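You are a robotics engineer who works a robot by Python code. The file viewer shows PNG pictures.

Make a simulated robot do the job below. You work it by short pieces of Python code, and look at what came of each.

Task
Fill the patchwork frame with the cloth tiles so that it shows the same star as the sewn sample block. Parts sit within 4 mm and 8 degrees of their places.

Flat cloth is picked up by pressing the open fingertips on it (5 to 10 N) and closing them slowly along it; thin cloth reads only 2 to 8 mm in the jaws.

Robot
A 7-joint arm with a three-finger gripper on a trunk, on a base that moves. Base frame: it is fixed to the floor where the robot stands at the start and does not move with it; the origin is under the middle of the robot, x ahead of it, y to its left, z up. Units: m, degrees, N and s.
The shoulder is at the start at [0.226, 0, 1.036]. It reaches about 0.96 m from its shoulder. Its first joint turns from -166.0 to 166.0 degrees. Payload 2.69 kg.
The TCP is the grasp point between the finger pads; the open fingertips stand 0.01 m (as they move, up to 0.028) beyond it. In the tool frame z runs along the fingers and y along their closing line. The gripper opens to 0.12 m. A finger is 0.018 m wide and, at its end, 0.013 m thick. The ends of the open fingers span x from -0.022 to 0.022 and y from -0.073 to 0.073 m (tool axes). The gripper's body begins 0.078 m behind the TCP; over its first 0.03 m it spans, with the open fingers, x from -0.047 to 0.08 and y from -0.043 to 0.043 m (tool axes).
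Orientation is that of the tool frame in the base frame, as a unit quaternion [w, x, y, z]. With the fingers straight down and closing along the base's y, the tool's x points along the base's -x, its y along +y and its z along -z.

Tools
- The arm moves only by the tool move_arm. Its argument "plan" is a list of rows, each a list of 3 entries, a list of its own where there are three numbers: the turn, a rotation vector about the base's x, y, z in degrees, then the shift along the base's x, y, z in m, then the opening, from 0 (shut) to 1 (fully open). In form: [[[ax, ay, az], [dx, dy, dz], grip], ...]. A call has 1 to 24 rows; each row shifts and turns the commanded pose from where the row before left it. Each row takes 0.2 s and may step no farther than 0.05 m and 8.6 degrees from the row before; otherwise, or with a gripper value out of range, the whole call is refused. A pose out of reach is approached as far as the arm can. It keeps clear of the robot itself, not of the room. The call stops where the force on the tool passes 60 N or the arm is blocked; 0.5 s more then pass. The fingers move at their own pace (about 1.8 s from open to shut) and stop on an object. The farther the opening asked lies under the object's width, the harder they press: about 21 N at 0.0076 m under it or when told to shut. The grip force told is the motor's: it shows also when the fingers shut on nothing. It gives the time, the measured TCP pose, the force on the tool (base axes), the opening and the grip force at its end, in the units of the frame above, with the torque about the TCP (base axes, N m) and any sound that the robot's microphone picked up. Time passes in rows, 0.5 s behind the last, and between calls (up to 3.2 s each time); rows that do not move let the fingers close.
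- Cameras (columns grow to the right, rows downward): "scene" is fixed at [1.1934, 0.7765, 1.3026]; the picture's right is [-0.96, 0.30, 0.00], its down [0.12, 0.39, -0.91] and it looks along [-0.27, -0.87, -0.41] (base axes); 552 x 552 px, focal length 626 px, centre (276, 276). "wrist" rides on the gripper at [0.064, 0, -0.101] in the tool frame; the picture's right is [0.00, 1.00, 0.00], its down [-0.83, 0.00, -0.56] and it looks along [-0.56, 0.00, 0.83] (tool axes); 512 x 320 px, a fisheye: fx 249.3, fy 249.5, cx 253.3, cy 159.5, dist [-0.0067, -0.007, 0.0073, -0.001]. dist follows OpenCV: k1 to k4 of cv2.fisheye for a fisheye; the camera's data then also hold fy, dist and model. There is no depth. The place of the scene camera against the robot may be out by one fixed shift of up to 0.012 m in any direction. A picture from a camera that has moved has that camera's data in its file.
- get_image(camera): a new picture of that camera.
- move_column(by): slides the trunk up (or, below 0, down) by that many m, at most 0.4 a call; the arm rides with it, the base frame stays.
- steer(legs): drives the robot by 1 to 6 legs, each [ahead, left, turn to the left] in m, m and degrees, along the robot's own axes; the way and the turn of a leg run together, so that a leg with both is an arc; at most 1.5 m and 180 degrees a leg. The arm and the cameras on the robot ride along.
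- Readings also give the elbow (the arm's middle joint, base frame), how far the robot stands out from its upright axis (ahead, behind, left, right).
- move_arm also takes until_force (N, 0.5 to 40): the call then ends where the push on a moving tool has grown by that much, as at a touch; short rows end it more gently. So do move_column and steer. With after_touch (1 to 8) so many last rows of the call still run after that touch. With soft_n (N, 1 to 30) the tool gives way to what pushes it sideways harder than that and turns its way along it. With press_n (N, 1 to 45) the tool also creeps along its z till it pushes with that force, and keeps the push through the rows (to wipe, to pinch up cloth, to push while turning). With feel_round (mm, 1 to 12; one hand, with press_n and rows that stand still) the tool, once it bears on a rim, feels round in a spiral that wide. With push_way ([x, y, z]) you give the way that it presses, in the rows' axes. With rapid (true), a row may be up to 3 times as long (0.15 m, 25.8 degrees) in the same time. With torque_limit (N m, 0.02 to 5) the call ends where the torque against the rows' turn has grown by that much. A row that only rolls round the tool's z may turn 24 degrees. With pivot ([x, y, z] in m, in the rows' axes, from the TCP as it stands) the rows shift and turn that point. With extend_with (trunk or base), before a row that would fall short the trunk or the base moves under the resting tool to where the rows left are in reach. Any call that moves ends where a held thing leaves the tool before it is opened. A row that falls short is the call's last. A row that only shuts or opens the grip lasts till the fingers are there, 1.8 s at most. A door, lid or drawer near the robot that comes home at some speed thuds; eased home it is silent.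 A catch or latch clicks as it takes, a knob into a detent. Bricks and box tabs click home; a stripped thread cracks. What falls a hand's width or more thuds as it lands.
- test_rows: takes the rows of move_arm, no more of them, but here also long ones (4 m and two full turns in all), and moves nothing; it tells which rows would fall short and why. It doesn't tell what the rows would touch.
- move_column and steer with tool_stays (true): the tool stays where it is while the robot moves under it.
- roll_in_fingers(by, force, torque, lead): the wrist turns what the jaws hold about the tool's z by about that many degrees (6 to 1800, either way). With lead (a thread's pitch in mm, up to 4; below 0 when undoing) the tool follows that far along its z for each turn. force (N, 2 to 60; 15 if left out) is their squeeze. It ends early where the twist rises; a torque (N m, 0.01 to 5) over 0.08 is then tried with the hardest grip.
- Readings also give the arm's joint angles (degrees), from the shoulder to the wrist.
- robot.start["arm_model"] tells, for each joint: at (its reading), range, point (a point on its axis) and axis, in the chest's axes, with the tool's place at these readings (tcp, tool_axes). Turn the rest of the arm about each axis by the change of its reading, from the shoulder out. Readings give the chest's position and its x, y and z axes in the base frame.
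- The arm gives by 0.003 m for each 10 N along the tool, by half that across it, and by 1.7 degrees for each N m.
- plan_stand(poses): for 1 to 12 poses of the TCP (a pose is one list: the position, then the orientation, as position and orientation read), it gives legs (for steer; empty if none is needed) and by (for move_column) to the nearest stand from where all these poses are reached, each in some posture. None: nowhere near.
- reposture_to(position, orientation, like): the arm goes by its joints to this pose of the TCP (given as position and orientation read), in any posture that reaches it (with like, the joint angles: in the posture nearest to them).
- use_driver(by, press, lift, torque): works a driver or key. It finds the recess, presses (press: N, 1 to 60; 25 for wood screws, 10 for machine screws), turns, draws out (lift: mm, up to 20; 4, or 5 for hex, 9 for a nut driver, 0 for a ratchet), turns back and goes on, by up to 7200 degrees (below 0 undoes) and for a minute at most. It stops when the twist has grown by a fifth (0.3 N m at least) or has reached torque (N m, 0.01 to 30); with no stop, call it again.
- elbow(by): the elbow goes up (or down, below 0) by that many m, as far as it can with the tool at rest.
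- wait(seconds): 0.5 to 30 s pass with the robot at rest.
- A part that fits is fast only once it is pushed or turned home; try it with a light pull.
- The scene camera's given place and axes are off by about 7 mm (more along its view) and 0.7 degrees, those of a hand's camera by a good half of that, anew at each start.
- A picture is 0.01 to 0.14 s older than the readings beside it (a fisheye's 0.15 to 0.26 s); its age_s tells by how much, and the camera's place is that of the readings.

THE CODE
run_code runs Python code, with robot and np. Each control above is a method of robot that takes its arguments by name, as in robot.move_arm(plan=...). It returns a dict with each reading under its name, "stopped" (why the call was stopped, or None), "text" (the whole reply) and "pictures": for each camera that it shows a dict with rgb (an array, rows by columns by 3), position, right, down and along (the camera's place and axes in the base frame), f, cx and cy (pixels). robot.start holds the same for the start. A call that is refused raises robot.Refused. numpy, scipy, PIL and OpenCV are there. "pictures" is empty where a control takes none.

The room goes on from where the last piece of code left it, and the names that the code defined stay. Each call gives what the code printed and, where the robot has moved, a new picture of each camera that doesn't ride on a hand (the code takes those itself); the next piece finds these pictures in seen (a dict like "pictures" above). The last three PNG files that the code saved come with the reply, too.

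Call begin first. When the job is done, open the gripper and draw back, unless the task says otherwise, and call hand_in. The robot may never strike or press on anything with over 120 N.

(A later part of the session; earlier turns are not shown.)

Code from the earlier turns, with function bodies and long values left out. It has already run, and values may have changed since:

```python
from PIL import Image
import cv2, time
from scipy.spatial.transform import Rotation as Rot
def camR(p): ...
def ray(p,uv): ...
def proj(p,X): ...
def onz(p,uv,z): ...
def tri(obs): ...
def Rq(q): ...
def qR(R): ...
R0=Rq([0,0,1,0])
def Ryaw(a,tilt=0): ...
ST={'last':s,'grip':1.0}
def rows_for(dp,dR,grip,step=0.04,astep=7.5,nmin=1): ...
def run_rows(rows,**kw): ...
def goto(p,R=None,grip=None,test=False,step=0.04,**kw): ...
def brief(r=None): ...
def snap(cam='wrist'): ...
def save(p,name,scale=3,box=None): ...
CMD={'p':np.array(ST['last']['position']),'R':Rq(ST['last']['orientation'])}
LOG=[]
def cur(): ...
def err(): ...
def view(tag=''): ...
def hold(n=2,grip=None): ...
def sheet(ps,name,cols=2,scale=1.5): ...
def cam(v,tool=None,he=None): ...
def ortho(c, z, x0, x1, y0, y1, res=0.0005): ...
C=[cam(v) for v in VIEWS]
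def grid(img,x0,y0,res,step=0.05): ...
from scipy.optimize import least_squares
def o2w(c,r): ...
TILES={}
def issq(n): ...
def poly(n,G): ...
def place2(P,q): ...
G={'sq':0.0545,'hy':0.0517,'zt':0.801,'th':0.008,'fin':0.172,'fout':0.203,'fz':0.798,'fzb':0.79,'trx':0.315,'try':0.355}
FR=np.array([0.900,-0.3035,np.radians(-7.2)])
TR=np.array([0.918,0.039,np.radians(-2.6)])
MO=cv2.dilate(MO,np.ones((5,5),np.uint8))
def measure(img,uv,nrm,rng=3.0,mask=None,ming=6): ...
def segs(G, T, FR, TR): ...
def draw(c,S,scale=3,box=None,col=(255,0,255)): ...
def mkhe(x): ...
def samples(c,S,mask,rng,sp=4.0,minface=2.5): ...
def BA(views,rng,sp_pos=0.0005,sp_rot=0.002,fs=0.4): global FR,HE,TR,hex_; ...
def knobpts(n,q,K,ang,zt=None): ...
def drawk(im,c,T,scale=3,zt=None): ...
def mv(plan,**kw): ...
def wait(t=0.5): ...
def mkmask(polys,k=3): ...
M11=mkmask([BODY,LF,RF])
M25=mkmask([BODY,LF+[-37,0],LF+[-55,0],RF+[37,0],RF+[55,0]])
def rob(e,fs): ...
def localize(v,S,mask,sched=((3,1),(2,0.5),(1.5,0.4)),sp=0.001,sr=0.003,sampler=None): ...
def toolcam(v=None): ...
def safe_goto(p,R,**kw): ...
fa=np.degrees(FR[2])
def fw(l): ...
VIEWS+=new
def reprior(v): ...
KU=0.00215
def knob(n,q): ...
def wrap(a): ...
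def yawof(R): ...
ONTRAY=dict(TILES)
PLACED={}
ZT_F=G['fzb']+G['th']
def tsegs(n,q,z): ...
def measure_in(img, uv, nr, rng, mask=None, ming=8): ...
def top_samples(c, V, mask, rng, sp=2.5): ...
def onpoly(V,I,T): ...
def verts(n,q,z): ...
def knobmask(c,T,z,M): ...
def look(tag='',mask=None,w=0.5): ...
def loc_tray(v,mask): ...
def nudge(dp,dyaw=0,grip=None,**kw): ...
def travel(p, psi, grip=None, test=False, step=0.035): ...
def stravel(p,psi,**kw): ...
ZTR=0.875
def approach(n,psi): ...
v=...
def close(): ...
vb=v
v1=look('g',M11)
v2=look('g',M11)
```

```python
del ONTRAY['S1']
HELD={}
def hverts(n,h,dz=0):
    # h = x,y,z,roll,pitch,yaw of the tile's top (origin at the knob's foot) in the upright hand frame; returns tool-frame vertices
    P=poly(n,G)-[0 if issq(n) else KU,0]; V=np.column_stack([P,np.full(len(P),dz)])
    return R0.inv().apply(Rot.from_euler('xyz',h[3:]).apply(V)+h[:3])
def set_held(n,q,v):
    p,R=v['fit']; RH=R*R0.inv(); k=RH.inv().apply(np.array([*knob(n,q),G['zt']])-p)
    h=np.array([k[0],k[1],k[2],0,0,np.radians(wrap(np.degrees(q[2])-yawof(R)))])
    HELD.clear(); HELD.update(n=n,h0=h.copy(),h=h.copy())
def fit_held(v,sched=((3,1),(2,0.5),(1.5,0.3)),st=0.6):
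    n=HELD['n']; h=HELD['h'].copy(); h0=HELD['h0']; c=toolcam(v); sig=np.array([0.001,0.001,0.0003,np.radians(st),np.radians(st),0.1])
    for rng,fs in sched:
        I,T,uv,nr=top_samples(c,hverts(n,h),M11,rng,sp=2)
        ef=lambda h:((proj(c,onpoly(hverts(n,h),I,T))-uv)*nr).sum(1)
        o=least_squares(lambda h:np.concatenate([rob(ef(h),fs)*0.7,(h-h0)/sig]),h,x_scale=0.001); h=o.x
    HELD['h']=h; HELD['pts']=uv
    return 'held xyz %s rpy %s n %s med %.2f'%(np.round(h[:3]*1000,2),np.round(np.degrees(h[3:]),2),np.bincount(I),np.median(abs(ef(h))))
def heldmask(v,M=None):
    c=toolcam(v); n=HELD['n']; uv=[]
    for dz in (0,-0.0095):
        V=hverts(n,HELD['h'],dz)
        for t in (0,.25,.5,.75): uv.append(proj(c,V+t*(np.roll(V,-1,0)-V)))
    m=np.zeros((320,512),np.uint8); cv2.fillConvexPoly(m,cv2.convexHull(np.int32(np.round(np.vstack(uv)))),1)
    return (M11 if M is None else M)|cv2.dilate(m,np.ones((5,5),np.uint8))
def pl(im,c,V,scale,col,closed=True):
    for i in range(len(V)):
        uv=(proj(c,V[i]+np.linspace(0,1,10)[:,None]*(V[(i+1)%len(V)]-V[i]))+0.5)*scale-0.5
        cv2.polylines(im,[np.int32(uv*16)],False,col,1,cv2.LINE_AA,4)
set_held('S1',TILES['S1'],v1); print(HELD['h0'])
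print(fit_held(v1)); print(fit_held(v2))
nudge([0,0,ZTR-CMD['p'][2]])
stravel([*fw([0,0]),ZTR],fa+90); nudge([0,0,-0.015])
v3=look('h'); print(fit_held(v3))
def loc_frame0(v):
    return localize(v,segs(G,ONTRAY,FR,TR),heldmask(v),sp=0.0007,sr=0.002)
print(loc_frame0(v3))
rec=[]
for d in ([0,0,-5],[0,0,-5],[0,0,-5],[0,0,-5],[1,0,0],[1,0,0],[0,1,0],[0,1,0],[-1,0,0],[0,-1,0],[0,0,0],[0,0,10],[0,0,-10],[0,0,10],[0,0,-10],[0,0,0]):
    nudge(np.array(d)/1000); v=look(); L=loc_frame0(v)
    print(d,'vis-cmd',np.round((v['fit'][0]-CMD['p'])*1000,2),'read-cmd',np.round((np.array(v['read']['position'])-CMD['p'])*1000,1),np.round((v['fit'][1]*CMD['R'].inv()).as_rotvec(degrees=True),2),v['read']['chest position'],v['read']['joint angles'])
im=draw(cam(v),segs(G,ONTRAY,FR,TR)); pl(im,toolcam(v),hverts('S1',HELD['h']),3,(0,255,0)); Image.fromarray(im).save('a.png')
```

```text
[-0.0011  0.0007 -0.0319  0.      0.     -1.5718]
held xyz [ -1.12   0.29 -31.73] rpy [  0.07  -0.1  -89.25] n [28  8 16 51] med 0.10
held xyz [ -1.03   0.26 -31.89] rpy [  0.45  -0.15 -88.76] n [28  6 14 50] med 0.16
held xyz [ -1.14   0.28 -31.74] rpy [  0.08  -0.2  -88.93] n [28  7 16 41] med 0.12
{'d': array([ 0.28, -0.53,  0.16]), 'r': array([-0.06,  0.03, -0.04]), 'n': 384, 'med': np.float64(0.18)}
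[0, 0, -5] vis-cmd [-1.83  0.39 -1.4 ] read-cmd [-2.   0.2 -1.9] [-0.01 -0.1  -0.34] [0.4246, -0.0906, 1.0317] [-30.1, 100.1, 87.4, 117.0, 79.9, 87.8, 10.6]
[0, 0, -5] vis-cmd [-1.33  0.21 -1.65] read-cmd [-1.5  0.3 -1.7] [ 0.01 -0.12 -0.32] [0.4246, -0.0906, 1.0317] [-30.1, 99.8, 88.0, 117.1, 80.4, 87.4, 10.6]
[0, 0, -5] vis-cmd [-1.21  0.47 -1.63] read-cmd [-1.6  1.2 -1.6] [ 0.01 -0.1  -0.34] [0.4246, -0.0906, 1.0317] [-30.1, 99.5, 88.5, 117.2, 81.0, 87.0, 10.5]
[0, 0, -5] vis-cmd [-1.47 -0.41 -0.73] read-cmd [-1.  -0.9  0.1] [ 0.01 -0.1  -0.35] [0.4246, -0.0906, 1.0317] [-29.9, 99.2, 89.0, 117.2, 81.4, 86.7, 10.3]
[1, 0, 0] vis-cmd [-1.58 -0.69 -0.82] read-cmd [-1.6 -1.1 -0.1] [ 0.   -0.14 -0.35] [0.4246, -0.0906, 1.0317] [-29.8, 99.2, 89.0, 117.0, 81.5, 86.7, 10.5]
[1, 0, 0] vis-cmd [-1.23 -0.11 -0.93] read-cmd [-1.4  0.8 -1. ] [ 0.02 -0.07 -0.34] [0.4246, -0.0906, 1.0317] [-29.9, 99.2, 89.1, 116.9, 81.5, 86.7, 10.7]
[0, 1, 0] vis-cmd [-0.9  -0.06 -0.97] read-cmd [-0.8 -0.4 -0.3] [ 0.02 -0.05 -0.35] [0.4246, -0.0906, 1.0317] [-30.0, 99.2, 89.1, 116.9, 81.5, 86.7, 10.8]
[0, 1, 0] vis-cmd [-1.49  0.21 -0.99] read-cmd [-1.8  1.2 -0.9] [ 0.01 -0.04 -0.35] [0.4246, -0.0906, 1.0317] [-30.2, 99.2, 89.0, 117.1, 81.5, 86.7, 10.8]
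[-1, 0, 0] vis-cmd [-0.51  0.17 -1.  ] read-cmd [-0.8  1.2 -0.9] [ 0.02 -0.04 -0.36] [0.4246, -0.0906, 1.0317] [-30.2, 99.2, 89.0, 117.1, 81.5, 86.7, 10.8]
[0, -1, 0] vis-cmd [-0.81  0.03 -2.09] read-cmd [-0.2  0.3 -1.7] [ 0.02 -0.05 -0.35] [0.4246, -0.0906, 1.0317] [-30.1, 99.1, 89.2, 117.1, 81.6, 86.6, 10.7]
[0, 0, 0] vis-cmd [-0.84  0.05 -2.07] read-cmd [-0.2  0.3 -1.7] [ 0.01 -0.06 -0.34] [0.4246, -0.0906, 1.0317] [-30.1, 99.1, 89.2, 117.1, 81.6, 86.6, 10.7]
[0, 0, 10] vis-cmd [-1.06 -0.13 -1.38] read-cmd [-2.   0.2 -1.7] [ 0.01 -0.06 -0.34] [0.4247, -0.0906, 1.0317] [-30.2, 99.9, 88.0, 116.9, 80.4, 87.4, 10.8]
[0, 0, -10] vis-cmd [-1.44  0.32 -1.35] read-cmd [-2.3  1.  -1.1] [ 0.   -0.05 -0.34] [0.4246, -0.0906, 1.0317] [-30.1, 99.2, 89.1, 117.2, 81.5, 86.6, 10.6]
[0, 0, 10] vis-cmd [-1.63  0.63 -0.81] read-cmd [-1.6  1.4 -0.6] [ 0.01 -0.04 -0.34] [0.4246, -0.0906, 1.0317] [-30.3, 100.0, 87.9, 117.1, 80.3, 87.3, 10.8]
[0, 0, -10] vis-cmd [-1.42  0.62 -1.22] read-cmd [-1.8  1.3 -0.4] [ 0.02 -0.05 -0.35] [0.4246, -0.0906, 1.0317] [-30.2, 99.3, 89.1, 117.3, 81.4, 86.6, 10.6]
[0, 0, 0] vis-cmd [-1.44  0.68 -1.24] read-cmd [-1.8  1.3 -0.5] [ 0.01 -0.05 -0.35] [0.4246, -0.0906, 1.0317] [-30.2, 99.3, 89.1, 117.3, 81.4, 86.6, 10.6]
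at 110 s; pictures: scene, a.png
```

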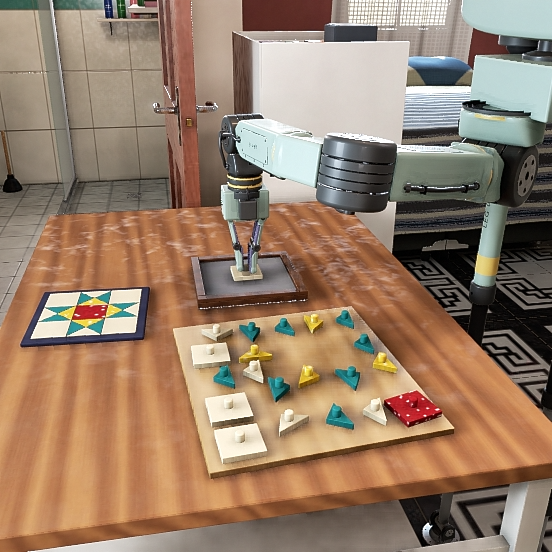

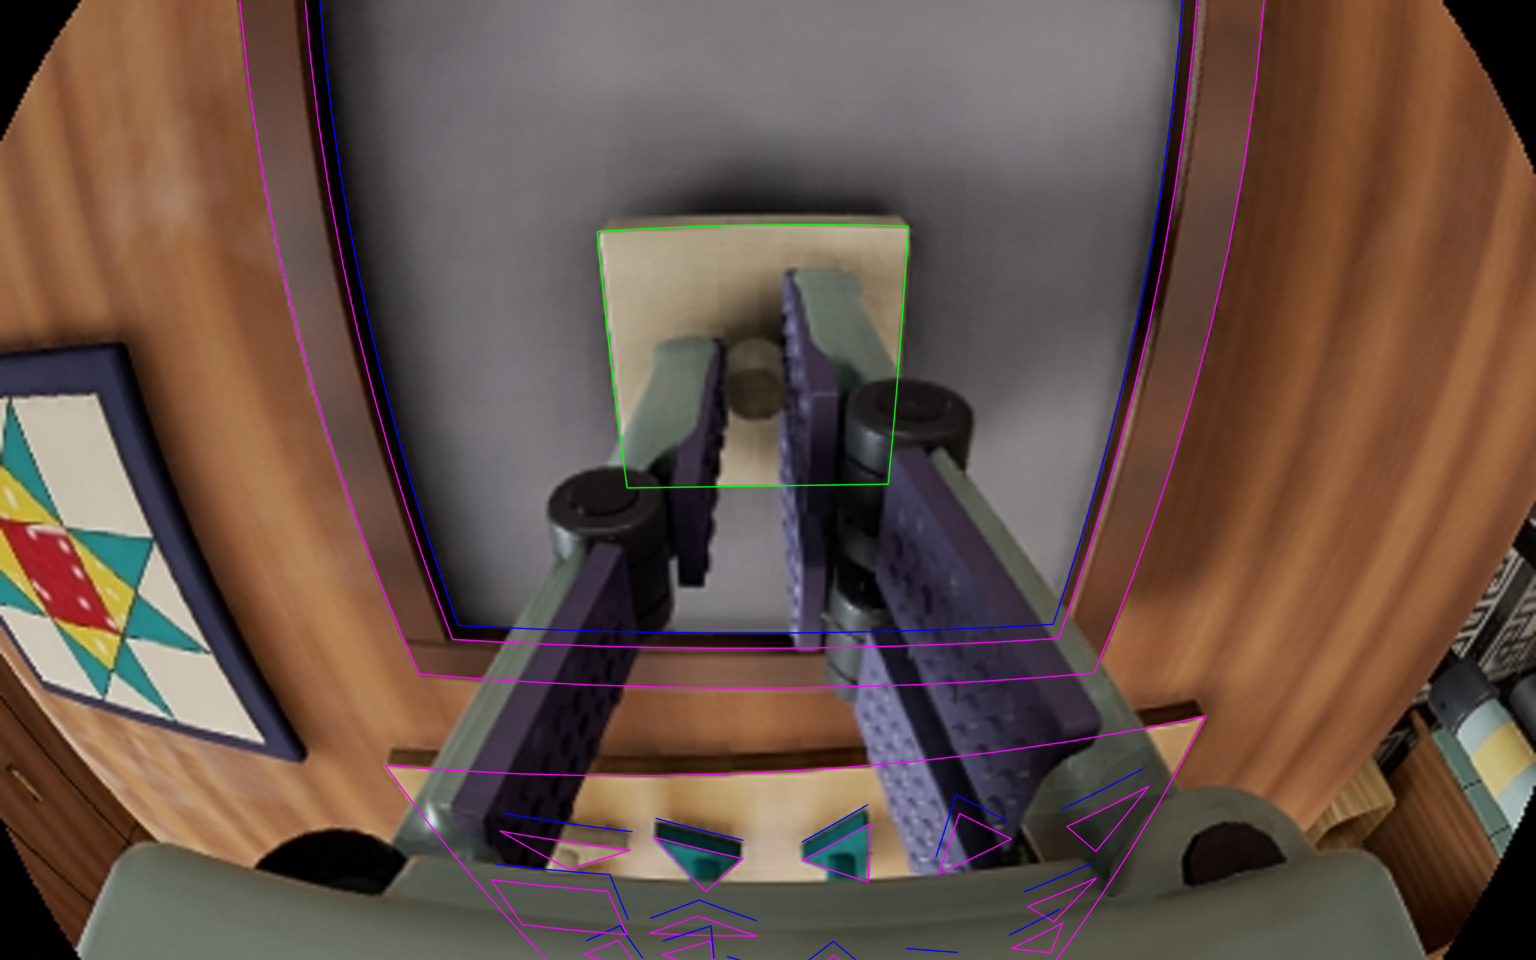

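```python
GT=dict(G); GT.update(sq=0.055,hy=0.0536); HALF=0.0846
def toW(l): return np.array([*fw(l[:2]),l[2]+FR[2]])
def toL(q):
    c,s_=np.cos(FR[2]),np.sin(FR[2]); d=q[:2]-FR[:2]; return np.array([c*d[0]+s_*d[1],-s_*d[0]+c*d[1],q[2]-FR[2]])
def rotl(x,y,a,k):
    t=k*np.pi/2; return np.array([(np.cos(t)*x-np.sin(t)*y)/1000,(np.sin(t)*x+np.cos(t)*y)/1000,np.radians(a)+t])
SLOT={'R':np.zeros(3)}; NOM={'R':np.zeros(3)}
for k in range(4):   # k=0 far (+x), 1 left (+y), 2 near, 3 right
    SLOT['S%d'%k]=rotl(56.7,56.7,0,k); SLOT['C%d'%k]=rotl(75.25,0,180,k); SLOT['Y%d'%k]=rotl(37.8,0,0,k)
    SLOT['Ta%d'%k]=rotl(56.4,19.3,-90,k); SLOT['Tb%d'%k]=rotl(56.4,-19.3,90,k)
    NOM['S%d'%k]=rotl(56,56,0,k); NOM['C%d'%k]=rotl(74.57,0,180,k); NOM['Y%d'%k]=rotl(37.43,0,0,k)
    NOM['Ta%d'%k]=rotl(56,18.57,-90,k); NOM['Tb%d'%k]=rotl(56,-18.57,90,k)
def sep(P,Q):
    best=-1
    for A,B in ((P,Q),(Q,P)):
        e=np.roll(A,-1,0)-A; nn=np.stack([e[:,1],-e[:,0]],1); nn/=np.linalg.norm(nn,axis=1,keepdims=True)
        best=max(best,np.max(np.min(np.einsum('ijk,ik->ij',B[None]-A[:,None],nn),1)))
    return best
def clear(n,l,skip=None):
    P=place2(poly(n,GT),l); out={'rx':HALF-np.abs(P[:,0]).max(),'ry':HALF-np.abs(P[:,1]).max()}
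    for m,q in PLACED.items():
        if m!=n: out[m]=sep(P,place2(poly(m,GT),toL(q)))
    return out
def near(cl): return {k:round(float(x)*1000,1) for k,x in cl.items() if x<0.004}
def opt_pose(n,l0,want,lam):
    def f(x):
        l=l0+[x[0]/1000,x[1]/1000,x[2]/27]; cl=np.array(list(clear(n,l).values()))*1000
        return np.concatenate([np.clip(want-cl,0,None)**1.5,lam*x[:2],[(lam+0.5)*x[2]]])
    o=least_squares(f,np.zeros(3),diff_step=None,x_scale=1.0); x=o.x
    return l0+[x[0]/1000,x[1]/1000,x[2]/27]
def hullmask(c,T,z,M,k=7):
    m=np.zeros((320,512),np.uint8)
    for n,q in T.items():
        uv=[]
        for zz in (z,z-0.009):
            V=verts(n,q,zz)
            for t in (0,.25,.5,.75): uv.append(proj(c,V+t*(np.roll(V,-1,0)-V)))
        cv2.fillConvexPoly(m,cv2.convexHull(np.int32(np.round(np.vstack(uv)))),1)
    return M|cv2.dilate(m,np.ones((k,k),np.uint8))
def loc_frame(v,mask,free=(),sig=0.00025,sched=((2.5,0.8),(1.5,0.4)),tray=True):
    # joint fit of the tool's pose and the placed tiles (those in free have a wide prior)
    S=segs(G,ONTRAY if tray else {},FR,TR if tray else None); A=np.array([s_[1] for s_ in S]); B=np.array([s_[2] for s_ in S])
    names=list(PLACED); Q0=np.array([PLACED[n] for n in names]).reshape(-1,3)
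    sg=np.array([[s1,s1,s1/0.025] for s1 in [0.002 if n in free else sig for n in names]]).reshape(-1,3)
    tool=lambda d:(v['cmd'][0]+d[:3],Rot.from_rotvec(d[3:6])*v['cmd'][1])
    x=np.concatenate([v.get('dx',np.zeros(6)),Q0.ravel()])
    for rng,fs in sched:
        c=cam(v,tool(x)); Q=dict(zip(names,x[6:].reshape(-1,3)))
        mk=knobmask(c,Q,ZT_F,mask)
        j,t,uv,nr,gm=samples(c,S,hullmask(c,Q,ZT_F,mk),rng); X=A[j]+t[:,None]*(B[j]-A[j]); n0=len(X)
        L=[];W=[];UV=[uv];NR=[nr]
        for i,n in enumerate(names):
            I,T,u,r_=top_samples(c,verts(n,Q[n],ZT_F),mk,rng,sp=3)
            L.append(onpoly(poly(n,G),I,T)); W.append(np.full(len(I),i)); UV.append(u); NR.append(r_)
        L=np.concatenate(L) if L else np.zeros((0,2)); W=np.concatenate(W).astype(int) if W else np.zeros(0,int); UV=np.concatenate(UV); NR=np.concatenate(NR)
        def ef(x):
            q=x[6:].reshape(-1,3)[W]; cs,sn=np.cos(q[:,2]),np.sin(q[:,2])
            Y=np.stack([q[:,0]+cs*L[:,0]-sn*L[:,1],q[:,1]+sn*L[:,0]+cs*L[:,1],np.full(len(L),ZT_F)],1)
            return ((proj(cam(v,tool(x)),np.vstack([X,Y]))-UV)*NR).sum(1)
        o=least_squares(lambda x:np.concatenate([rob(ef(x),fs)*0.6,x[:3]/0.0007,x[3:6]/0.002,((x[6:].reshape(-1,3)-Q0)/sg).ravel()]),x,x_scale=0.001,max_nfev=15); x=o.x
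    v['dx']=x[:6].copy(); v['fit']=tool(x); v['Q']=dict(zip(names,x[6:].reshape(-1,3).copy())); e=ef(x)
    v['cnt']=dict(zip(names,np.bincount(W,minlength=len(names))))
    moved={n:np.round([*(v['Q'][n][:2]-PLACED[n][:2])*1000,np.degrees(v['Q'][n][2]-PLACED[n][2])],1).tolist() for n in names if np.abs((v['Q'][n]-PLACED[n])*[1,1,0.025]).max()>0.0004}
    return 'd%s n%d/%d med %.2f/%.2f %s'%(np.round(x[:3]*1000,1),n0,len(L),np.median(abs(e[:n0])),np.median(abs(e[n0:])) if len(L) else 0,moved or '')
def held_world(v,dz=-0.005):
    p,R=v['fit']; V=p+R.apply(hverts(HELD['n'],HELD['h'],dz)); c=V.mean(0)
    e=V[0]-V[3] if len(V)==4 else V[1]-c
    return np.array([c[0],c[1],np.arctan2(e[1],e[0])]),c[2]-dz
def overlay(v,scale=3,box=None,held=True,T=None):
    c=cam(v); im=draw(c,segs(G,ONTRAY,FR,TR),scale)
    for n,q in (T or v.get('Q',PLACED)).items(): pl(im,c,verts(n,q,ZT_F),scale,(255,0,0))
    if held and HELD: pl(im,toolcam(v),hverts(HELD['n'],HELD['h']),scale,(0,255,0))
    if box: im=im[int(box[1]*scale):int(box[3]*scale),int(box[0]*scale):int(box[2]*scale)]
    return im
DZF=0.0060     # frame floor above the tray
def symfix(n,l,cur_l):
    l=l.copy(); per=np.pi/2 if issq(n) else 2*np.pi
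    l[2]=cur_l[2]+((l[2]-cur_l[2]+per/2)%per-per/2); return l
def observe():
    v=look('o'); s1=fit_held(v,sched=((2,0.5),(1.5,0.3))); s2=loc_frame(v,heldmask(v)); q,z=held_world(v)
    ST['v']=v; ST['s']=(s1,s2)
    return toL(q),z-(G['zt']+DZF)      # pose in the frame, and height of the tile over the floor
def servo(l,hgt,tol=0.00035,ztol=0.0008,it=4,verbose=True,obs=None):
    n=HELD['n']
    for i in range(it+1):
        c,h=obs if (obs is not None and i==0) else observe()
        t=symfix(n,l,c); e=toW(t)[:2]-toW(c)[:2]; da=np.degrees(t[2]-c[2]); F=ST['last']['force']
        if verbose: print('   h %.1f e %s da %.2f F %s cl %s | %s'%(h*1000,np.round(e*1000,2),da,F,near(clear(n,c)),ST['s'][1]))
        if (np.linalg.norm(e)<tol and abs(da)<0.5 and abs(h-hgt)<ztol) or i==it: return c,h
        p=ST['v']['fit'][0][:2]; cw=toW(c)[:2]; a=np.radians(da) if abs(da)>0.25 else 0
        e2=e-a*np.array([-(cw-p)[1],(cw-p)[0]])
        r=nudge([e2[0],e2[1],hgt-h if abs(hgt-h)>0.0004 else 0],np.degrees(a))
        if r['stopped']: raise RuntimeError('stopped')
def hover(slot,psi_l):
    n=HELD['n']; fin=opt_pose(n,SLOT[slot],0.4,0.05); ins=opt_pose(n,fin,2.4,0.12)
    print(' slot',slot,'final',np.round(fin[:2]*1000,1),near(clear(n,fin)),'insert',np.round(ins[:2]*1000,1),round(np.degrees(ins[2]-fin[2]),1),near(clear(n,ins)))
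    HELD.update(fin=fin,ins=ins,slot=slot)
    h=HELD['h']; psi=fa+psi_l; per=90 if issq(n) else 360
    dy=(np.degrees(toW(ins)[2])-(psi+np.degrees(h[5]))+per/2)%per-per/2
    assert abs(dy)<15,dy
    psi+=dy; kx=knob(n,toW(ins))-place2(h[None,:2],np.array([0,0,np.radians(psi)]))[0]
    if CMD['p'][2]<ZTR-0.005: nudge([0,0,ZTR-CMD['p'][2]])
    stravel([*kx,ZTR],psi)
    p=np.array(ST['last']['position']); zf=G['zt']+DZF-h[2]
    nudge([*(kx-p[:2]),zf+0.016-p[2]])
    c,hh=servo(ins,0.0125); print(' ',ST['s'][0]); return c,hh
fa=np.degrees(FR[2])
c,hh=hover('S3',90); brief()
Image.fromarray(overlay(ST['v'])).save('a.png')
```

```text
slot S3 final [ 56.7 -56.7] {'rx': 0.4, 'ry': 0.4} insert [ 56.7 -56.7] 0.0 {'rx': 0.4, 'ry': 0.4}
   h 15.6 e [ 0.25 -1.29] da 0.10 F [-0.4, -0.6, 0.1] cl {'rx': 0.8, 'ry': 1.6} | d[0.  1.3 0. ] n258/0 med 0.24/0.00 
   h 14.2 e [-1.66  1.89] da 0.11 F [-0.4, -0.6, -0.6] cl {'rx': -1.5, 'ry': -1.3} | d[0.7 1.1 0.6] n249/0 med 0.30/0.00 
   h 12.0 e [-0.31 -1.11] da 0.33 F [-0.2, -0.5, 0.6] cl {'rx': 0.1, 'ry': 1.4} | d[0.4 1.3 0.3] n260/0 med 0.29/0.00 
   h 13.2 e [ 0.02 -0.2 ] da 0.18 F [0.4, -0.1, -0.1] cl {'rx': 0.4, 'ry': 0.5} | d[ 1.   0.5 -0.4] n262/0 med 0.23/0.00 
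  held xyz [ -1.17   0.29 -31.73] rpy [  0.1   -0.03 -89.24] n [29  9 16 51] med 0.08
t 116.6 p [0.9524, -0.3668, 0.8478] ypr [81.6  0.   0.2] F [0.4, -0.1, -0.1] w 0.0113 ff 14.6 J [-18.3, 98.8, 90.0, 101.0, 81.3, 88.4, 15.4] elb [0.8719, -0.0146, 1.0888]
at 117 s; pictures: scene, a.png
```

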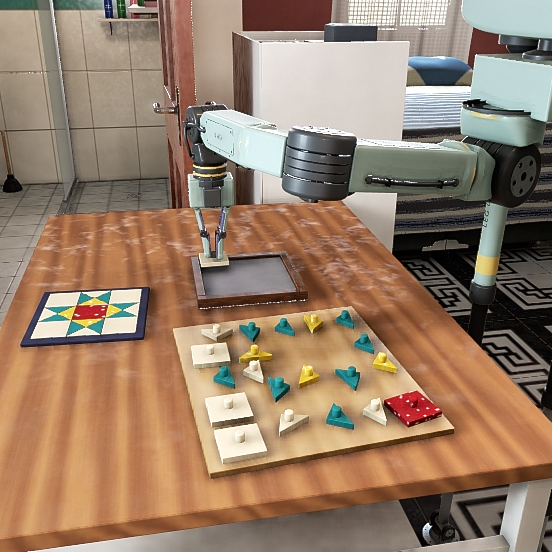

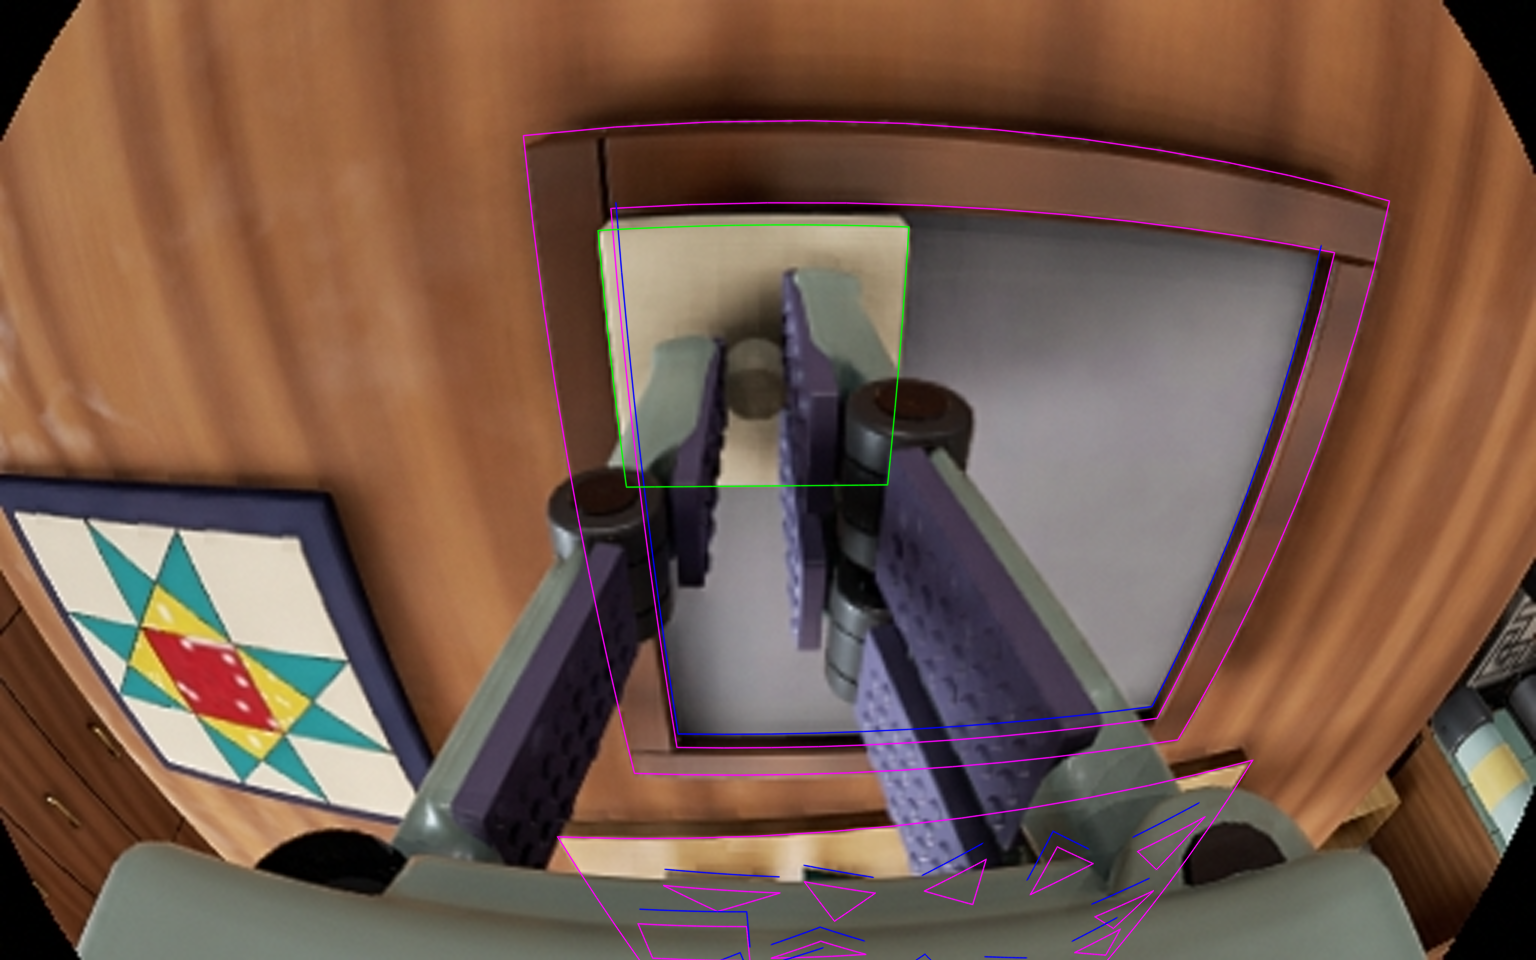

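```python
for l in LOG[-6:]: print(np.round(l[0],4),np.round((np.array(l[2]['position'])-l[0])*1000,1),l[2]['chest position'],l[2]['joint angles'])
v=ST['v']; print(np.degrees(v['dx'][3:]))
b=(165,30,275,110)
Image.fromarray(np.hstack([draw(cam(v),[],8,b),overlay(v,8,b)])).save('a.png')
b=(370,40,480,120)
Image.fromarray(np.hstack([draw(cam(v),[],8,b),overlay(v,8,b)])).save('b.png')
b=(330,200,440,280)
Image.fromarray(np.hstack([draw(cam(v),[],8,b),overlay(v,8,b)])).save('c.png')
```

```text
[ 0.9049 -0.3032  0.875 ] [-0.9 -0.1 -0.5] [0.4246, -0.0905, 1.0317] [-30.4, 101.6, 85.3, 116.2, 77.6, 89.0, 11.3]
[ 0.9533 -0.3666  0.875 ] [-2.6  0.6 -2.9] [0.4258, -0.0908, 1.0333] [-18.5, 100.5, 87.8, 100.8, 79.1, 90.3, 15.5]
[ 0.9559 -0.3672  0.8532] [-2.8  0.7 -3.5] [0.4259, -0.091, 1.0333] [-18.4, 99.0, 89.7, 100.8, 81.0, 88.7, 15.6]
[ 0.9561 -0.3685  0.85  ] [-1.8 -1.4 -2.3] [0.4259, -0.091, 1.0333] [-18.1, 98.8, 90.0, 100.5, 81.2, 88.5, 15.7]
[ 0.9545 -0.3666  0.8484] [-1.1 -0.  -2.4] [0.4259, -0.0909, 1.0333] [-18.5, 98.7, 90.1, 101.1, 81.4, 88.3, 15.5]
[ 0.9542 -0.3677  0.8489] [-1.9  0.8 -1.1] [0.4258, -0.091, 1.0333] [-18.3, 98.8, 90.0, 101.0, 81.3, 88.4, 15.4]
[-0.1256  0.0303 -0.0185]
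at 117 s; pictures: a.png, b.png, c.png
```

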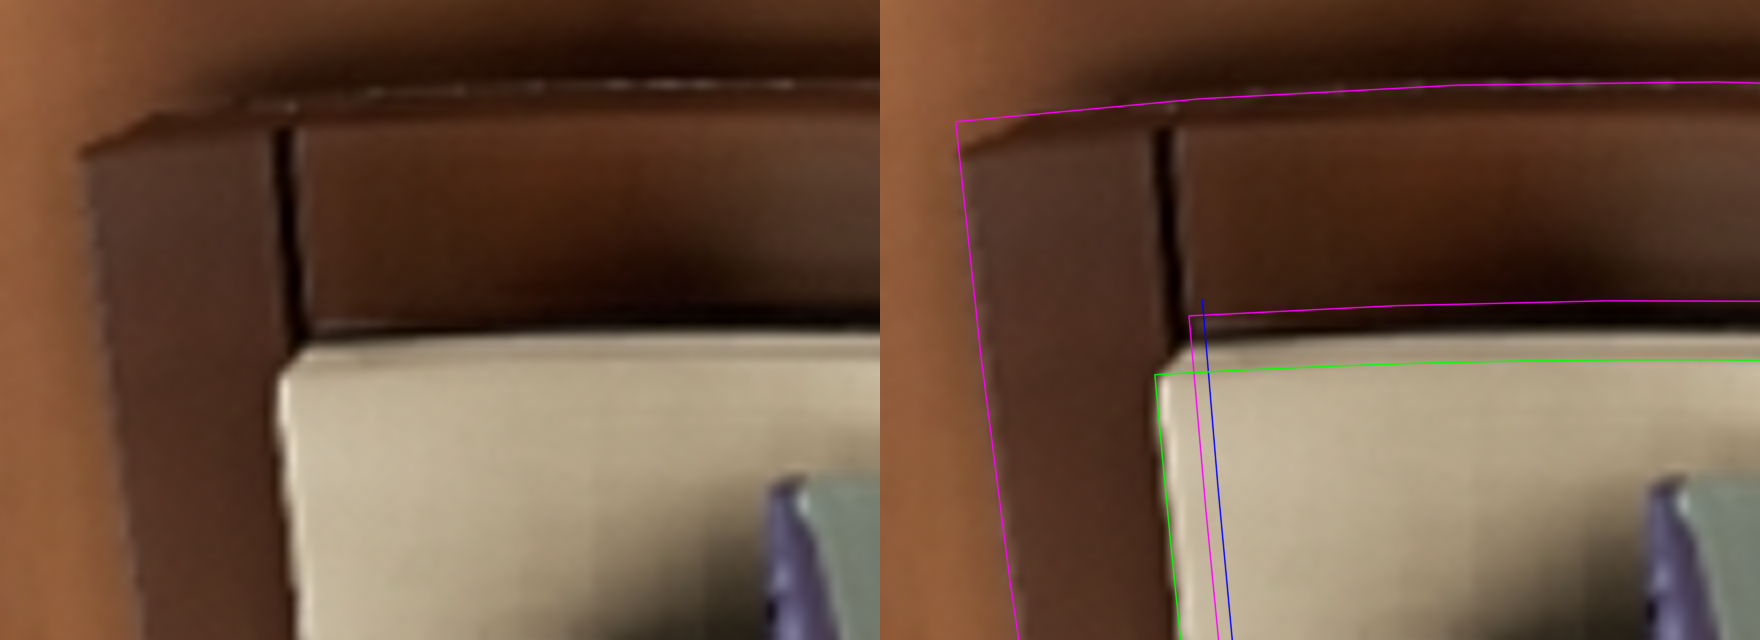

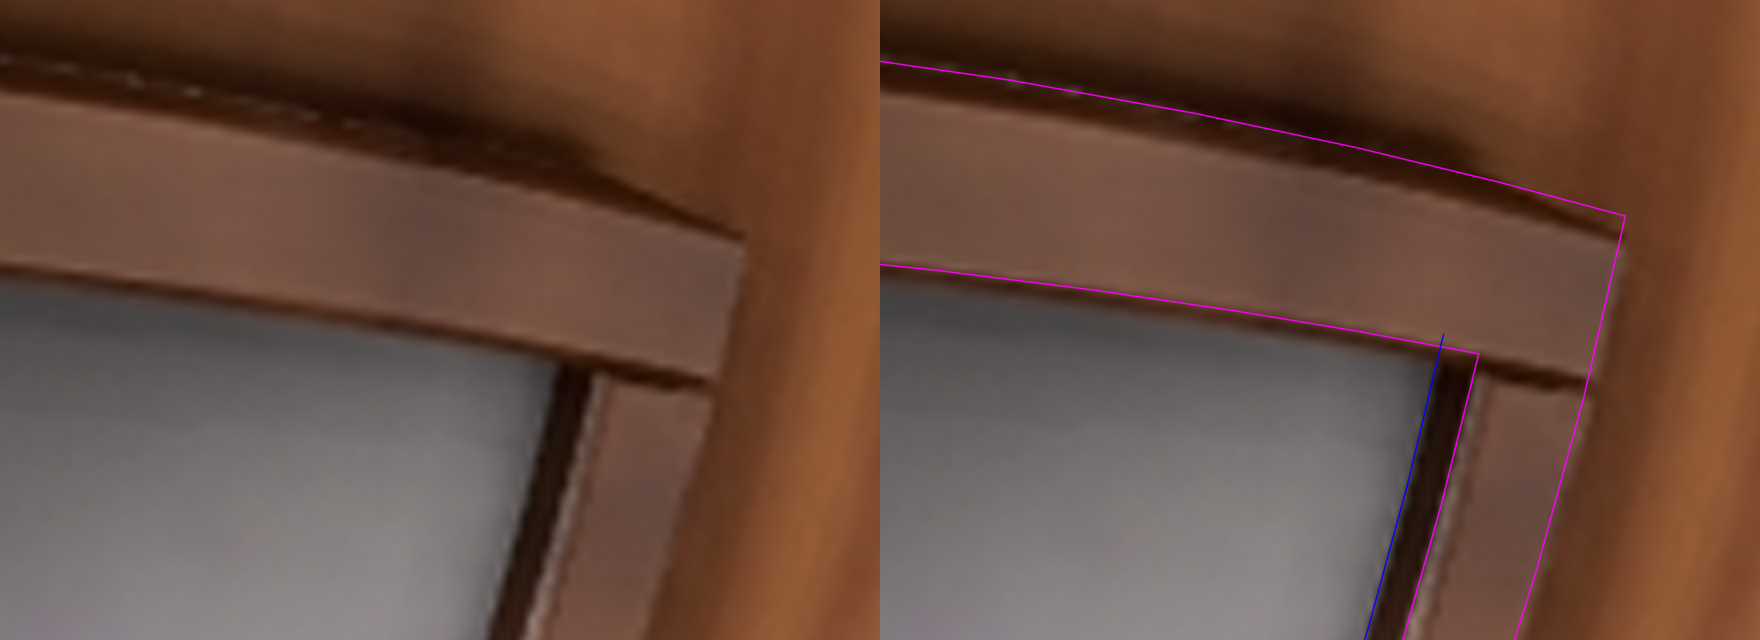

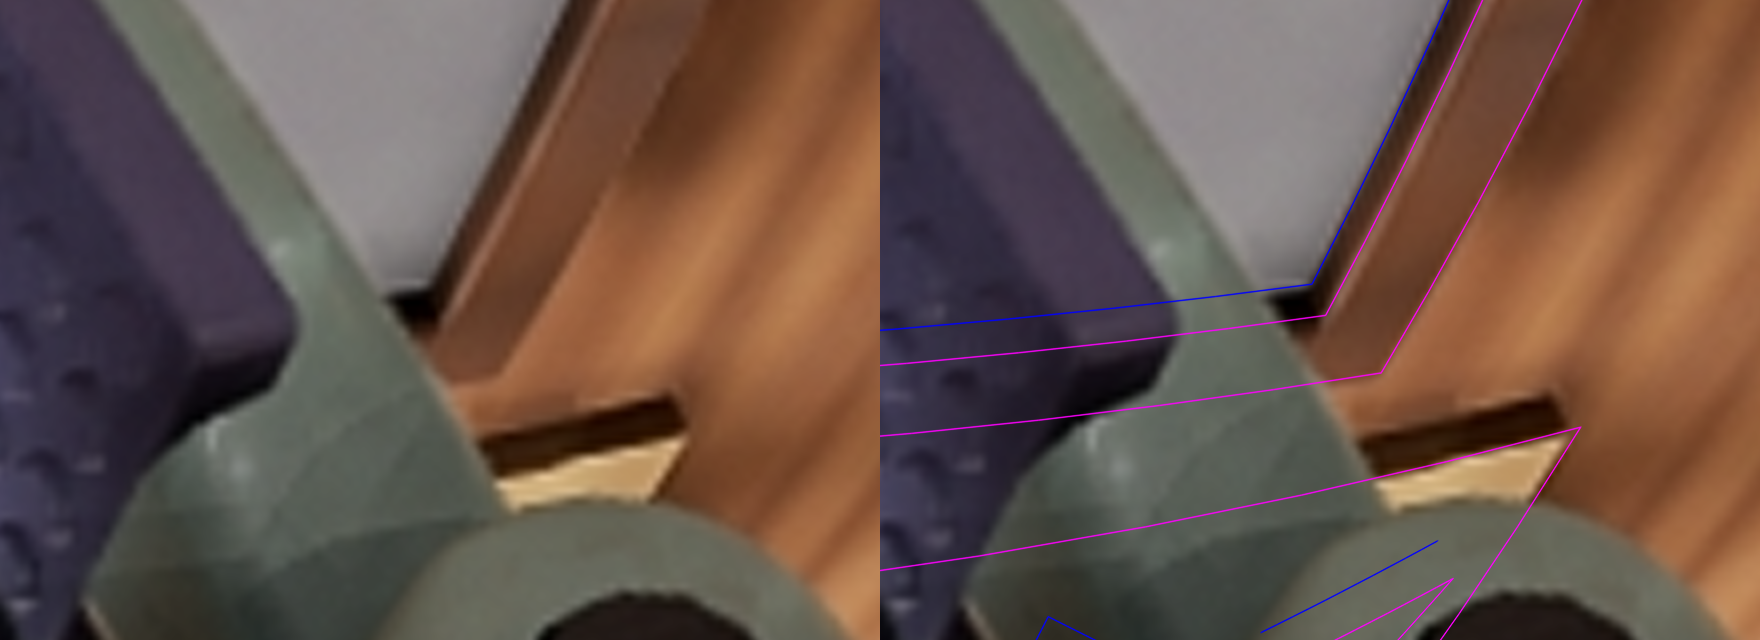

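```python
SQ=np.array([[1,-1],[1,1],[-1,1],[-1,-1]])/2
REF={'fx':FR[0],'fy':FR[1],'fa':FR[2],'fin':G['fin'],'fout':G['fout'],'fz':G['fz'],'fzb':G['fzb'],'fzo':G['fz'],'sx':1.2,'sy':-0.255,'sa':np.radians(-10.3),'ss':0.168,'sz':0.787}
c5=cam(VIEWS[5]); cs=onz(c5,proj(C[5],[[1.05+r_*0.0003,-0.40+c_*0.0003,0.785] for c_,r_ in ((250,177),(811,279),(708,840),(146,738))]),0.787)
REF['sx'],REF['sy']=cs.mean(0)[:2]; print(np.linalg.norm(cs-np.roll(cs,1,0),axis=1))
def refverts(P):
    f_=np.array([P['fx'],P['fy'],P['fa']]); s_=np.array([P['sx'],P['sy'],P['sa']]); col=lambda A,z:np.column_stack([A,np.full(4,z)])
    return np.array([col(place2(SQ*P['fin'],f_),P['fz']),col(place2(SQ*P['fin'],f_),P['fzb']),col(place2(SQ*P['fout'],f_),P['fzo']),col(place2(SQ*P['ss'],s_),P['sz'])])
def refpts(P,J,I,T):
    V=refverts(P); return V[J,I]+T[:,None]*(V[J,(I+1)%4]-V[J,I])
def ref_samples(c,P,mask,rng,sp=4.0):
    V=refverts(P); img=c['rgb'].astype(np.float32); out=[]
    for j in range(4):
        for i in range(4):
            A=V[j,i]; e=V[j,(i+1)%4]-A; no=np.array([e[1],-e[0],0])/np.linalg.norm(e); inside=no@(c['position']-A)<0
            if j==1 and not inside: continue
            if j==2 and not inside: continue
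            pts=proj(c,A+np.linspace(0,1,5)[:,None]*e); m=min(90,int(np.linalg.norm(np.diff(pts,axis=0),axis=1).sum()/sp))
            if m<3: continue
            t=np.linspace(0.04,0.96,m); X=A+t[:,None]*e; uv=proj(c,X); tg=proj(c,X+e*0.005)-uv; tg/=np.linalg.norm(tg,axis=1,keepdims=True); nr=np.stack([-tg[:,1],tg[:,0]],1)
            nr*=np.sign(((proj(c,X+no*0.001)-uv)*nr).sum(1))[:,None]
            keep=np.ones(m,bool)
            if j==0 and inside: keep=np.abs(((proj(c,X-[0,0,0.0055])-uv)*nr).sum(1))>rng+2.2
            if j==2: nr=-nr
            if j==3: keep=((t<0.3)|(t>0.7)|(abs(t-0.5)<0.08))&(np.abs(((proj(c,X+no*0.01)-uv)*nr).sum(1))>2.5)
            out.append((np.full(m,j)[keep],np.full(m,i)[keep],t[keep],uv[keep],nr[keep]))
    J,I,T,UV,N=[np.concatenate([o[k] for o in out]) for k in range(5)]
    d,ok,gm=measure_in(img,UV,N,rng,mask,ming=9)
    return J[ok],I[ok],T[ok],(UV+d[:,None]*N)[ok],N[ok]
v=ST['v']; v['mask']=heldmask(v); v3['mask']=heldmask(v3)
FV=[x for x in VIEWS if x.get('tag') in ('f','ftouch')]+[v3,v]+[VIEWS[6],VIEWS[10],VIEWS[11]]
for x in FV: x['T']=dict(TILES) if x is not v and x is not v3 else dict(ONTRAY)
RK=list(REF)
def BA2(views,rng,fs):
    obs=[]
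    for x in views:
        c=cam(x); S=segs(G,x['T'],None,TR); A=np.array([s_[1] for s_ in S]); B=np.array([s_[2] for s_ in S])
        j,t,uv,nr,gm=samples(c,S,x.get('mask',MO),min(rng,2)); obs.append((A[j]+t[:,None]*(B[j]-A[j]),uv,nr,ref_samples(c,REF,x.get('mask',MO),rng)))
    x0=np.concatenate([[REF[k] for k in RK]]+[x['dx'] for x in views]); nk=len(RK)
    def parts(z):
        P=dict(zip(RK,z[:nk])); r=[]
        for x,ob,d in zip(views,obs,z[nk:].reshape(-1,6)):
            c=cam(x,(x['cmd'][0]+d[:3],Rot.from_rotvec(d[3:])*x['cmd'][1])); J,I,T,uv,nr=ob[3]
            r.append((((proj(c,ob[0])-ob[1])*ob[2]).sum(1),((proj(c,refpts(P,J,I,T))-uv)*nr).sum(1)))
        return r
    def f(z):
        dx=z[nk:].reshape(-1,6)
        return np.concatenate([rob(np.concatenate(p_),fs)*0.6 for p_ in parts(z)]+[(dx[:,:3]/0.0006).ravel(),(dx[:,3:]/0.002).ravel()])
    o=least_squares(f,x0,x_scale=0.001,max_nfev=8); REF.update(dict(zip(RK,o.x[:nk])))
    for x,d in zip(views,o.x[nk:].reshape(-1,6)): x['dx']=d; x['fit']=(x['cmd'][0]+d[:3],Rot.from_rotvec(d[3:])*x['cmd'][1])
    print({k:round(float(a),4) for k,a in REF.items()},np.degrees(REF['fa']))
    return obs,parts(o.x)
for rng,fs in ((3.5,1.5),(2.5,0.7),(2,0.4),(1.5,0.4)): obs,pr=BA2(FV,rng,fs)
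for x,ob,p_ in zip(FV,obs,pr):
    J,I=ob[3][:2]; print(np.round(x['dx'][:3]*1000,1),np.round(np.degrees(x['dx'][3:]),2),' '.join('%d%d:%.1f(%d)'%(j,i,np.median(p_[1][(J==j)&(I==i)]),((J==j)&(I==i)).sum()) for j in range(4) for i in range(4) if ((J==j)&(I==i)).sum()>8))
```

```text
[0.1681 0.1678 0.1684 0.1684]
{'fx': 0.9036, 'fy': -0.3041, 'fa': -0.1284, 'fin': 0.1687, 'fout': 0.2002, 'fz': 0.7995, 'fzb': 0.7949, 'fzo': 0.8016, 'sx': 1.2006, 'sy': -0.2553, 'sa': -0.1814, 'ss': 0.1678, 'sz': 0.7878} -7.3589729228909215
{'fx': 0.9036, 'fy': -0.3042, 'fa': -0.128, 'fin': 0.1687, 'fout': 0.2004, 'fz': 0.7993, 'fzb': 0.795, 'fzo': 0.8015, 'sx': 1.2005, 'sy': -0.2552, 'sa': -0.1808, 'ss': 0.1678, 'sz': 0.7876} -7.3325687186187025
{'fx': 0.9036, 'fy': -0.3041, 'fa': -0.1279, 'fin': 0.1689, 'fout': 0.2005, 'fz': 0.7999, 'fzb': 0.7947, 'fzo': 0.8013, 'sx': 1.2005, 'sy': -0.2552, 'sa': -0.1805, 'ss': 0.1677, 'sz': 0.7875} -7.3258352495356345
{'fx': 0.9036, 'fy': -0.3041, 'fa': -0.1279, 'fin': 0.1691, 'fout': 0.2006, 'fz': 0.8001, 'fzb': 0.7945, 'fzo': 0.8013, 'sx': 1.2007, 'sy': -0.2552, 'sa': -0.1806, 'ss': 0.1678, 'sz': 0.7874} -7.329231099509326
[-0.2  0.4 -0.2] [-0.09 -0.04 -0.06] 10:0.1(30) 11:0.1(30) 12:0.9(27) 13:0.0(30) 20:-0.2(29) 21:0.1(22) 22:-0.1(35) 23:0.4(15)
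[-0.3  0.2 -0.1] [-0.04 -0.12 -0.05] 10:0.3(35) 11:-0.1(36) 12:0.9(45) 13:-0.0(40) 20:-0.0(39) 21:0.3(13) 22:0.0(56) 23:0.4(20)
[0.1 0.2 0.4] [ 0.02 -0.01  0.06] 10:0.0(32) 11:-0.1(27) 12:0.1(25) 13:-0.0(41) 20:-0.4(39) 21:-0.0(25) 22:-0.1(23) 23:0.1(48)
[-1.1  0.5 -0.4] [-0.02  0.14 -0.  ] 11:-0.1(35) 12:0.0(38) 13:0.3(39) 20:-0.3(38) 21:-0.0(37) 22:-0.2(44) 23:0.2(44) 30:-0.1(18) 33:-0.0(12)
[-0.3 -0.1 -0. ] [-0.13 -0.04 -0.02] 10:0.2(33) 11:0.2(37) 12:0.2(36) 13:-0.1(36) 20:-0.2(31) 21:0.5(25) 22:-0.2(35) 23:0.2(19)
[-0.7  0.9 -0.1] [0.09 0.05 0.04] 10:0.1(35) 11:0.5(11) 20:0.2(39) 21:0.2(11) 30:-0.1(17) 31:0.1(15) 32:-0.0(24) 33:-0.1(16)
[ 0.9 -0.2  0. ] [-0.05 -0.11  0.1 ] 10:0.3(9) 11:0.0(45) 13:0.0(48) 20:-0.5(11) 21:0.1(39) 23:0.1(32)
[ 0.5 -0.7 -0.3] [-0.07 -0.07  0.12] 01:-0.1(34) 03:0.0(43) 10:0.3(16) 11:-0.0(50) 13:0.0(56) 20:-0.1(23) 21:0.1(48) 23:0.1(50) 32:-0.2(9)
[-0.  -0.1 -1. ] [-0.04 -0.03  0.14] 01:-0.0(49) 03:0.0(60) 10:0.0(16) 11:-0.1(53) 13:0.0(58) 20:-0.1(23) 21:0.0(49) 23:0.0(53)
[-0.4 -0.3 -0.4] [-0.    0.01 -0.01] 00:-0.4(13) 10:0.2(32) 11:-0.3(9) 12:-0.1(47) 20:0.2(53) 21:-0.5(13) 22:-0.2(52) 31:0.1(14) 32:0.0(23)
[-0.3 -0.3 -0.6] [-0.07  0.02  0.02] 01:-0.1(11) 02:0.5(10) 11:-0.0(41) 12:0.1(11) 13:-0.0(46) 21:0.2(49) 22:-0.1(12) 23:-0.1(22)
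[ 0.5  0.3 -0.5] [-0.09  0.02 -0.01] 01:-0.1(11) 02:-0.0(30) 11:-0.0(30) 12:0.0(29) 13:-0.1(27) 20:-0.7(26) 21:0.1(40) 22:-0.3(20)
[-0.  -0.4 -0.1] [-0.03  0.05 -0.09] 00:-0.4(16) 10:0.2(31) 11:-0.1(9) 12:-0.2(47) 20:0.1(53) 21:-0.0(16) 22:-0.3(51) 31:-0.0(14) 32:0.0(23)
[ 0.6 -0.7 -0.6] [-0.01  0.03  0.05] 02:0.1(24) 03:0.1(39) 10:-0.1(12) 11:0.1(14) 12:0.0(40) 20:-0.2(25) 21:0.4(18) 22:0.2(46) 30:-0.0(15) 31:-0.0(13) 32:0.1(16) 33:0.2(16)
[ 0.2 -0.1 -0.1] [-0.07  0.03  0.01] 01:-0.2(18) 12:0.3(23) 13:-0.1(27) 22:-0.3(18) 23:0.1(19) 32:-0.1(12)
[-0.5  0.1 -0.2] [ 0.03  0.08 -0.02] 01:-0.2(32) 10:0.1(19) 20:0.3(21)
[ 0.8 -0.6  0.1] [-0.    0.01 -0.05] 01:-0.3(9) 02:-0.3(21) 13:-0.1(27) 20:-0.2(11) 23:0.2(17)
at 117 s; pictures: none, as the robot has not moved
```

```python
from scipy.optimize import minimize
def setframe():
    global FR,fa
    FR=np.array([REF['fx'],REF['fy'],REF['fa']]); fa=np.degrees(FR[2]); G.update(fin=REF['fin'],fz=REF['fz'],fzb=REF['fzb'],fout=REF['fout'])
setframe(); HALF=0.0845
def opt_pose(n,l0,want,lam):
    def f(x):
        l=l0+[x[0]/1000,x[1]/1000,x[2]/27]; cl=np.array(list(clear(n,l).values()))*1000
        return (np.clip(want-cl,0,None)**3).sum()+lam**2*(x[0]**2+x[1]**2)+(lam+0.5)**2*x[2]**2
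    o=minimize(f,np.zeros(3),method='Nelder-Mead',options=dict(initial_simplex=np.vstack([np.zeros(3),np.eye(3)*0.7]),xatol=0.02,fatol=1e-5)); x=o.x
    return l0+[x[0]/1000,x[1]/1000,x[2]/27]
def loc_frame(v,mask,free=(),sig=0.00025,sched=((3,1),(2,0.5),(1.5,0.4)),ffree=False):
    S=segs(G,ONTRAY,None,TR); A=np.array([s_[1] for s_ in S]); B=np.array([s_[2] for s_ in S])
    names=list(PLACED); Q0=np.array([PLACED[n] for n in names]).reshape(-1,3)
    sg=np.array([[s1,s1,s1/0.025] for s1 in [0.002 if n in free else sig for n in names]]).reshape(-1,3)
    tool=lambda d:(v['cmd'][0]+d[:3],Rot.from_rotvec(d[3:6])*v['cmd'][1])
    x=np.concatenate([v.get('dx',np.zeros(6)),Q0.ravel()])
    for rng,fs in sched:
        c=cam(v,tool(x)); Q=dict(zip(names,x[6:].reshape(-1,3)))
        mk=knobmask(c,Q,ZT_F,mask); hm=hullmask(c,Q,ZT_F,mk)
        sm=samples(c,S,hm,rng)
        if sm is None: X=np.zeros((0,3));uv=np.zeros((0,2));nr=np.zeros((0,2))
        else: j,t,uv,nr,gm=sm; X=A[j]+t[:,None]*(B[j]-A[j])
        J,I,T,uv2,nr2=ref_samples(c,REF,hm,rng); grp=np.concatenate([np.zeros(len(X)),np.where(J==3,1,2)]); X=np.vstack([X,refpts(REF,J,I,T)])
        L=[np.zeros((0,2))];W=[np.zeros(0)];UV=[uv,uv2];NR=[nr,nr2]
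        for i,n in enumerate(names):
            I,T,u,r_=top_samples(c,verts(n,Q[n],ZT_F),mk,rng,sp=3)
            L.append(onpoly(poly(n,G),I,T)); W.append(np.full(len(I),i)); UV.append(u); NR.append(r_)
        L=np.concatenate(L); W=np.concatenate(W).astype(int); UV=np.concatenate(UV); NR=np.concatenate(NR); grp=np.concatenate([grp,np.full(len(L),3)])
        wt=np.where(grp==0,0.35,0.6)
        def ef(x):
            q=x[6:].reshape(-1,3)[W]; cs,sn=np.cos(q[:,2]),np.sin(q[:,2])
            Y=np.stack([q[:,0]+cs*L[:,0]-sn*L[:,1],q[:,1]+sn*L[:,0]+cs*L[:,1],np.full(len(L),ZT_F)],1)
            return ((proj(cam(v,tool(x)),np.vstack([X,Y]))-UV)*NR).sum(1)
        o=least_squares(lambda x:np.concatenate([rob(ef(x),fs)*wt,x[:3]/0.0007,x[3:6]/0.002,((x[6:].reshape(-1,3)-Q0)/sg).ravel()]),x,x_scale=0.001,max_nfev=12); x=o.x
    v['dx']=x[:6].copy(); v['fit']=tool(x); v['Q']=dict(zip(names,x[6:].reshape(-1,3).copy())); e=ef(x); v['UV']=UV; v['e']=e
    v['cnt']=dict(zip(names,np.bincount(W,minlength=len(names))))
    moved={n:np.round([*(v['Q'][n][:2]-PLACED[n][:2])*1000,np.degrees(v['Q'][n][2]-PLACED[n][2])],1).tolist() for n in names if np.abs((v['Q'][n]-PLACED[n])*[1,1,0.025]).max()>0.0004}
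    return 'd%s '%np.round(x[:3]*1000,1)+' '.join('%s%d:%.2f'%(nm,(grp==g).sum(),np.median(abs(e[grp==g]))) for g,nm in enumerate(('tr','sm','fr','pl')) if (grp==g).any())+' %s'%(moved or '')
HELD['fin']=opt_pose('S1',SLOT['S3'],0.4,0.05); HELD['ins']=opt_pose('S1',HELD['fin'],2.6,0.12); print(HELD['fin'],HELD['ins'],near(clear('S1',HELD['ins'])))
c,h=servo(HELD['ins'],0.0095)
Image.fromarray(overlay(ST['v'])).save('a.png')
```

```text
[ 0.0566 -0.0566  4.7123] [ 0.0545 -0.0545  4.7124] {'rx': 2.5, 'ry': 2.5}
   h 12.9 e [-1.63  3.45] da 0.10 F [-0.7, 0.2, -0.4] cl {'rx': 0.4, 'ry': -0.8} | d[ 0.5 -0.7 -0.7] tr26:0.24 sm60:0.07 fr226:0.13 
   h 8.8 e [-0.04 -0.18] da -0.10 F [0.0, 1.0, -0.6] cl {'rx': 2.4, 'ry': 2.6} | d[ 0.5 -1.1 -0.7] tr26:0.21 sm58:0.08 fr241:0.15
at 118 s; pictures: scene, a.png
```

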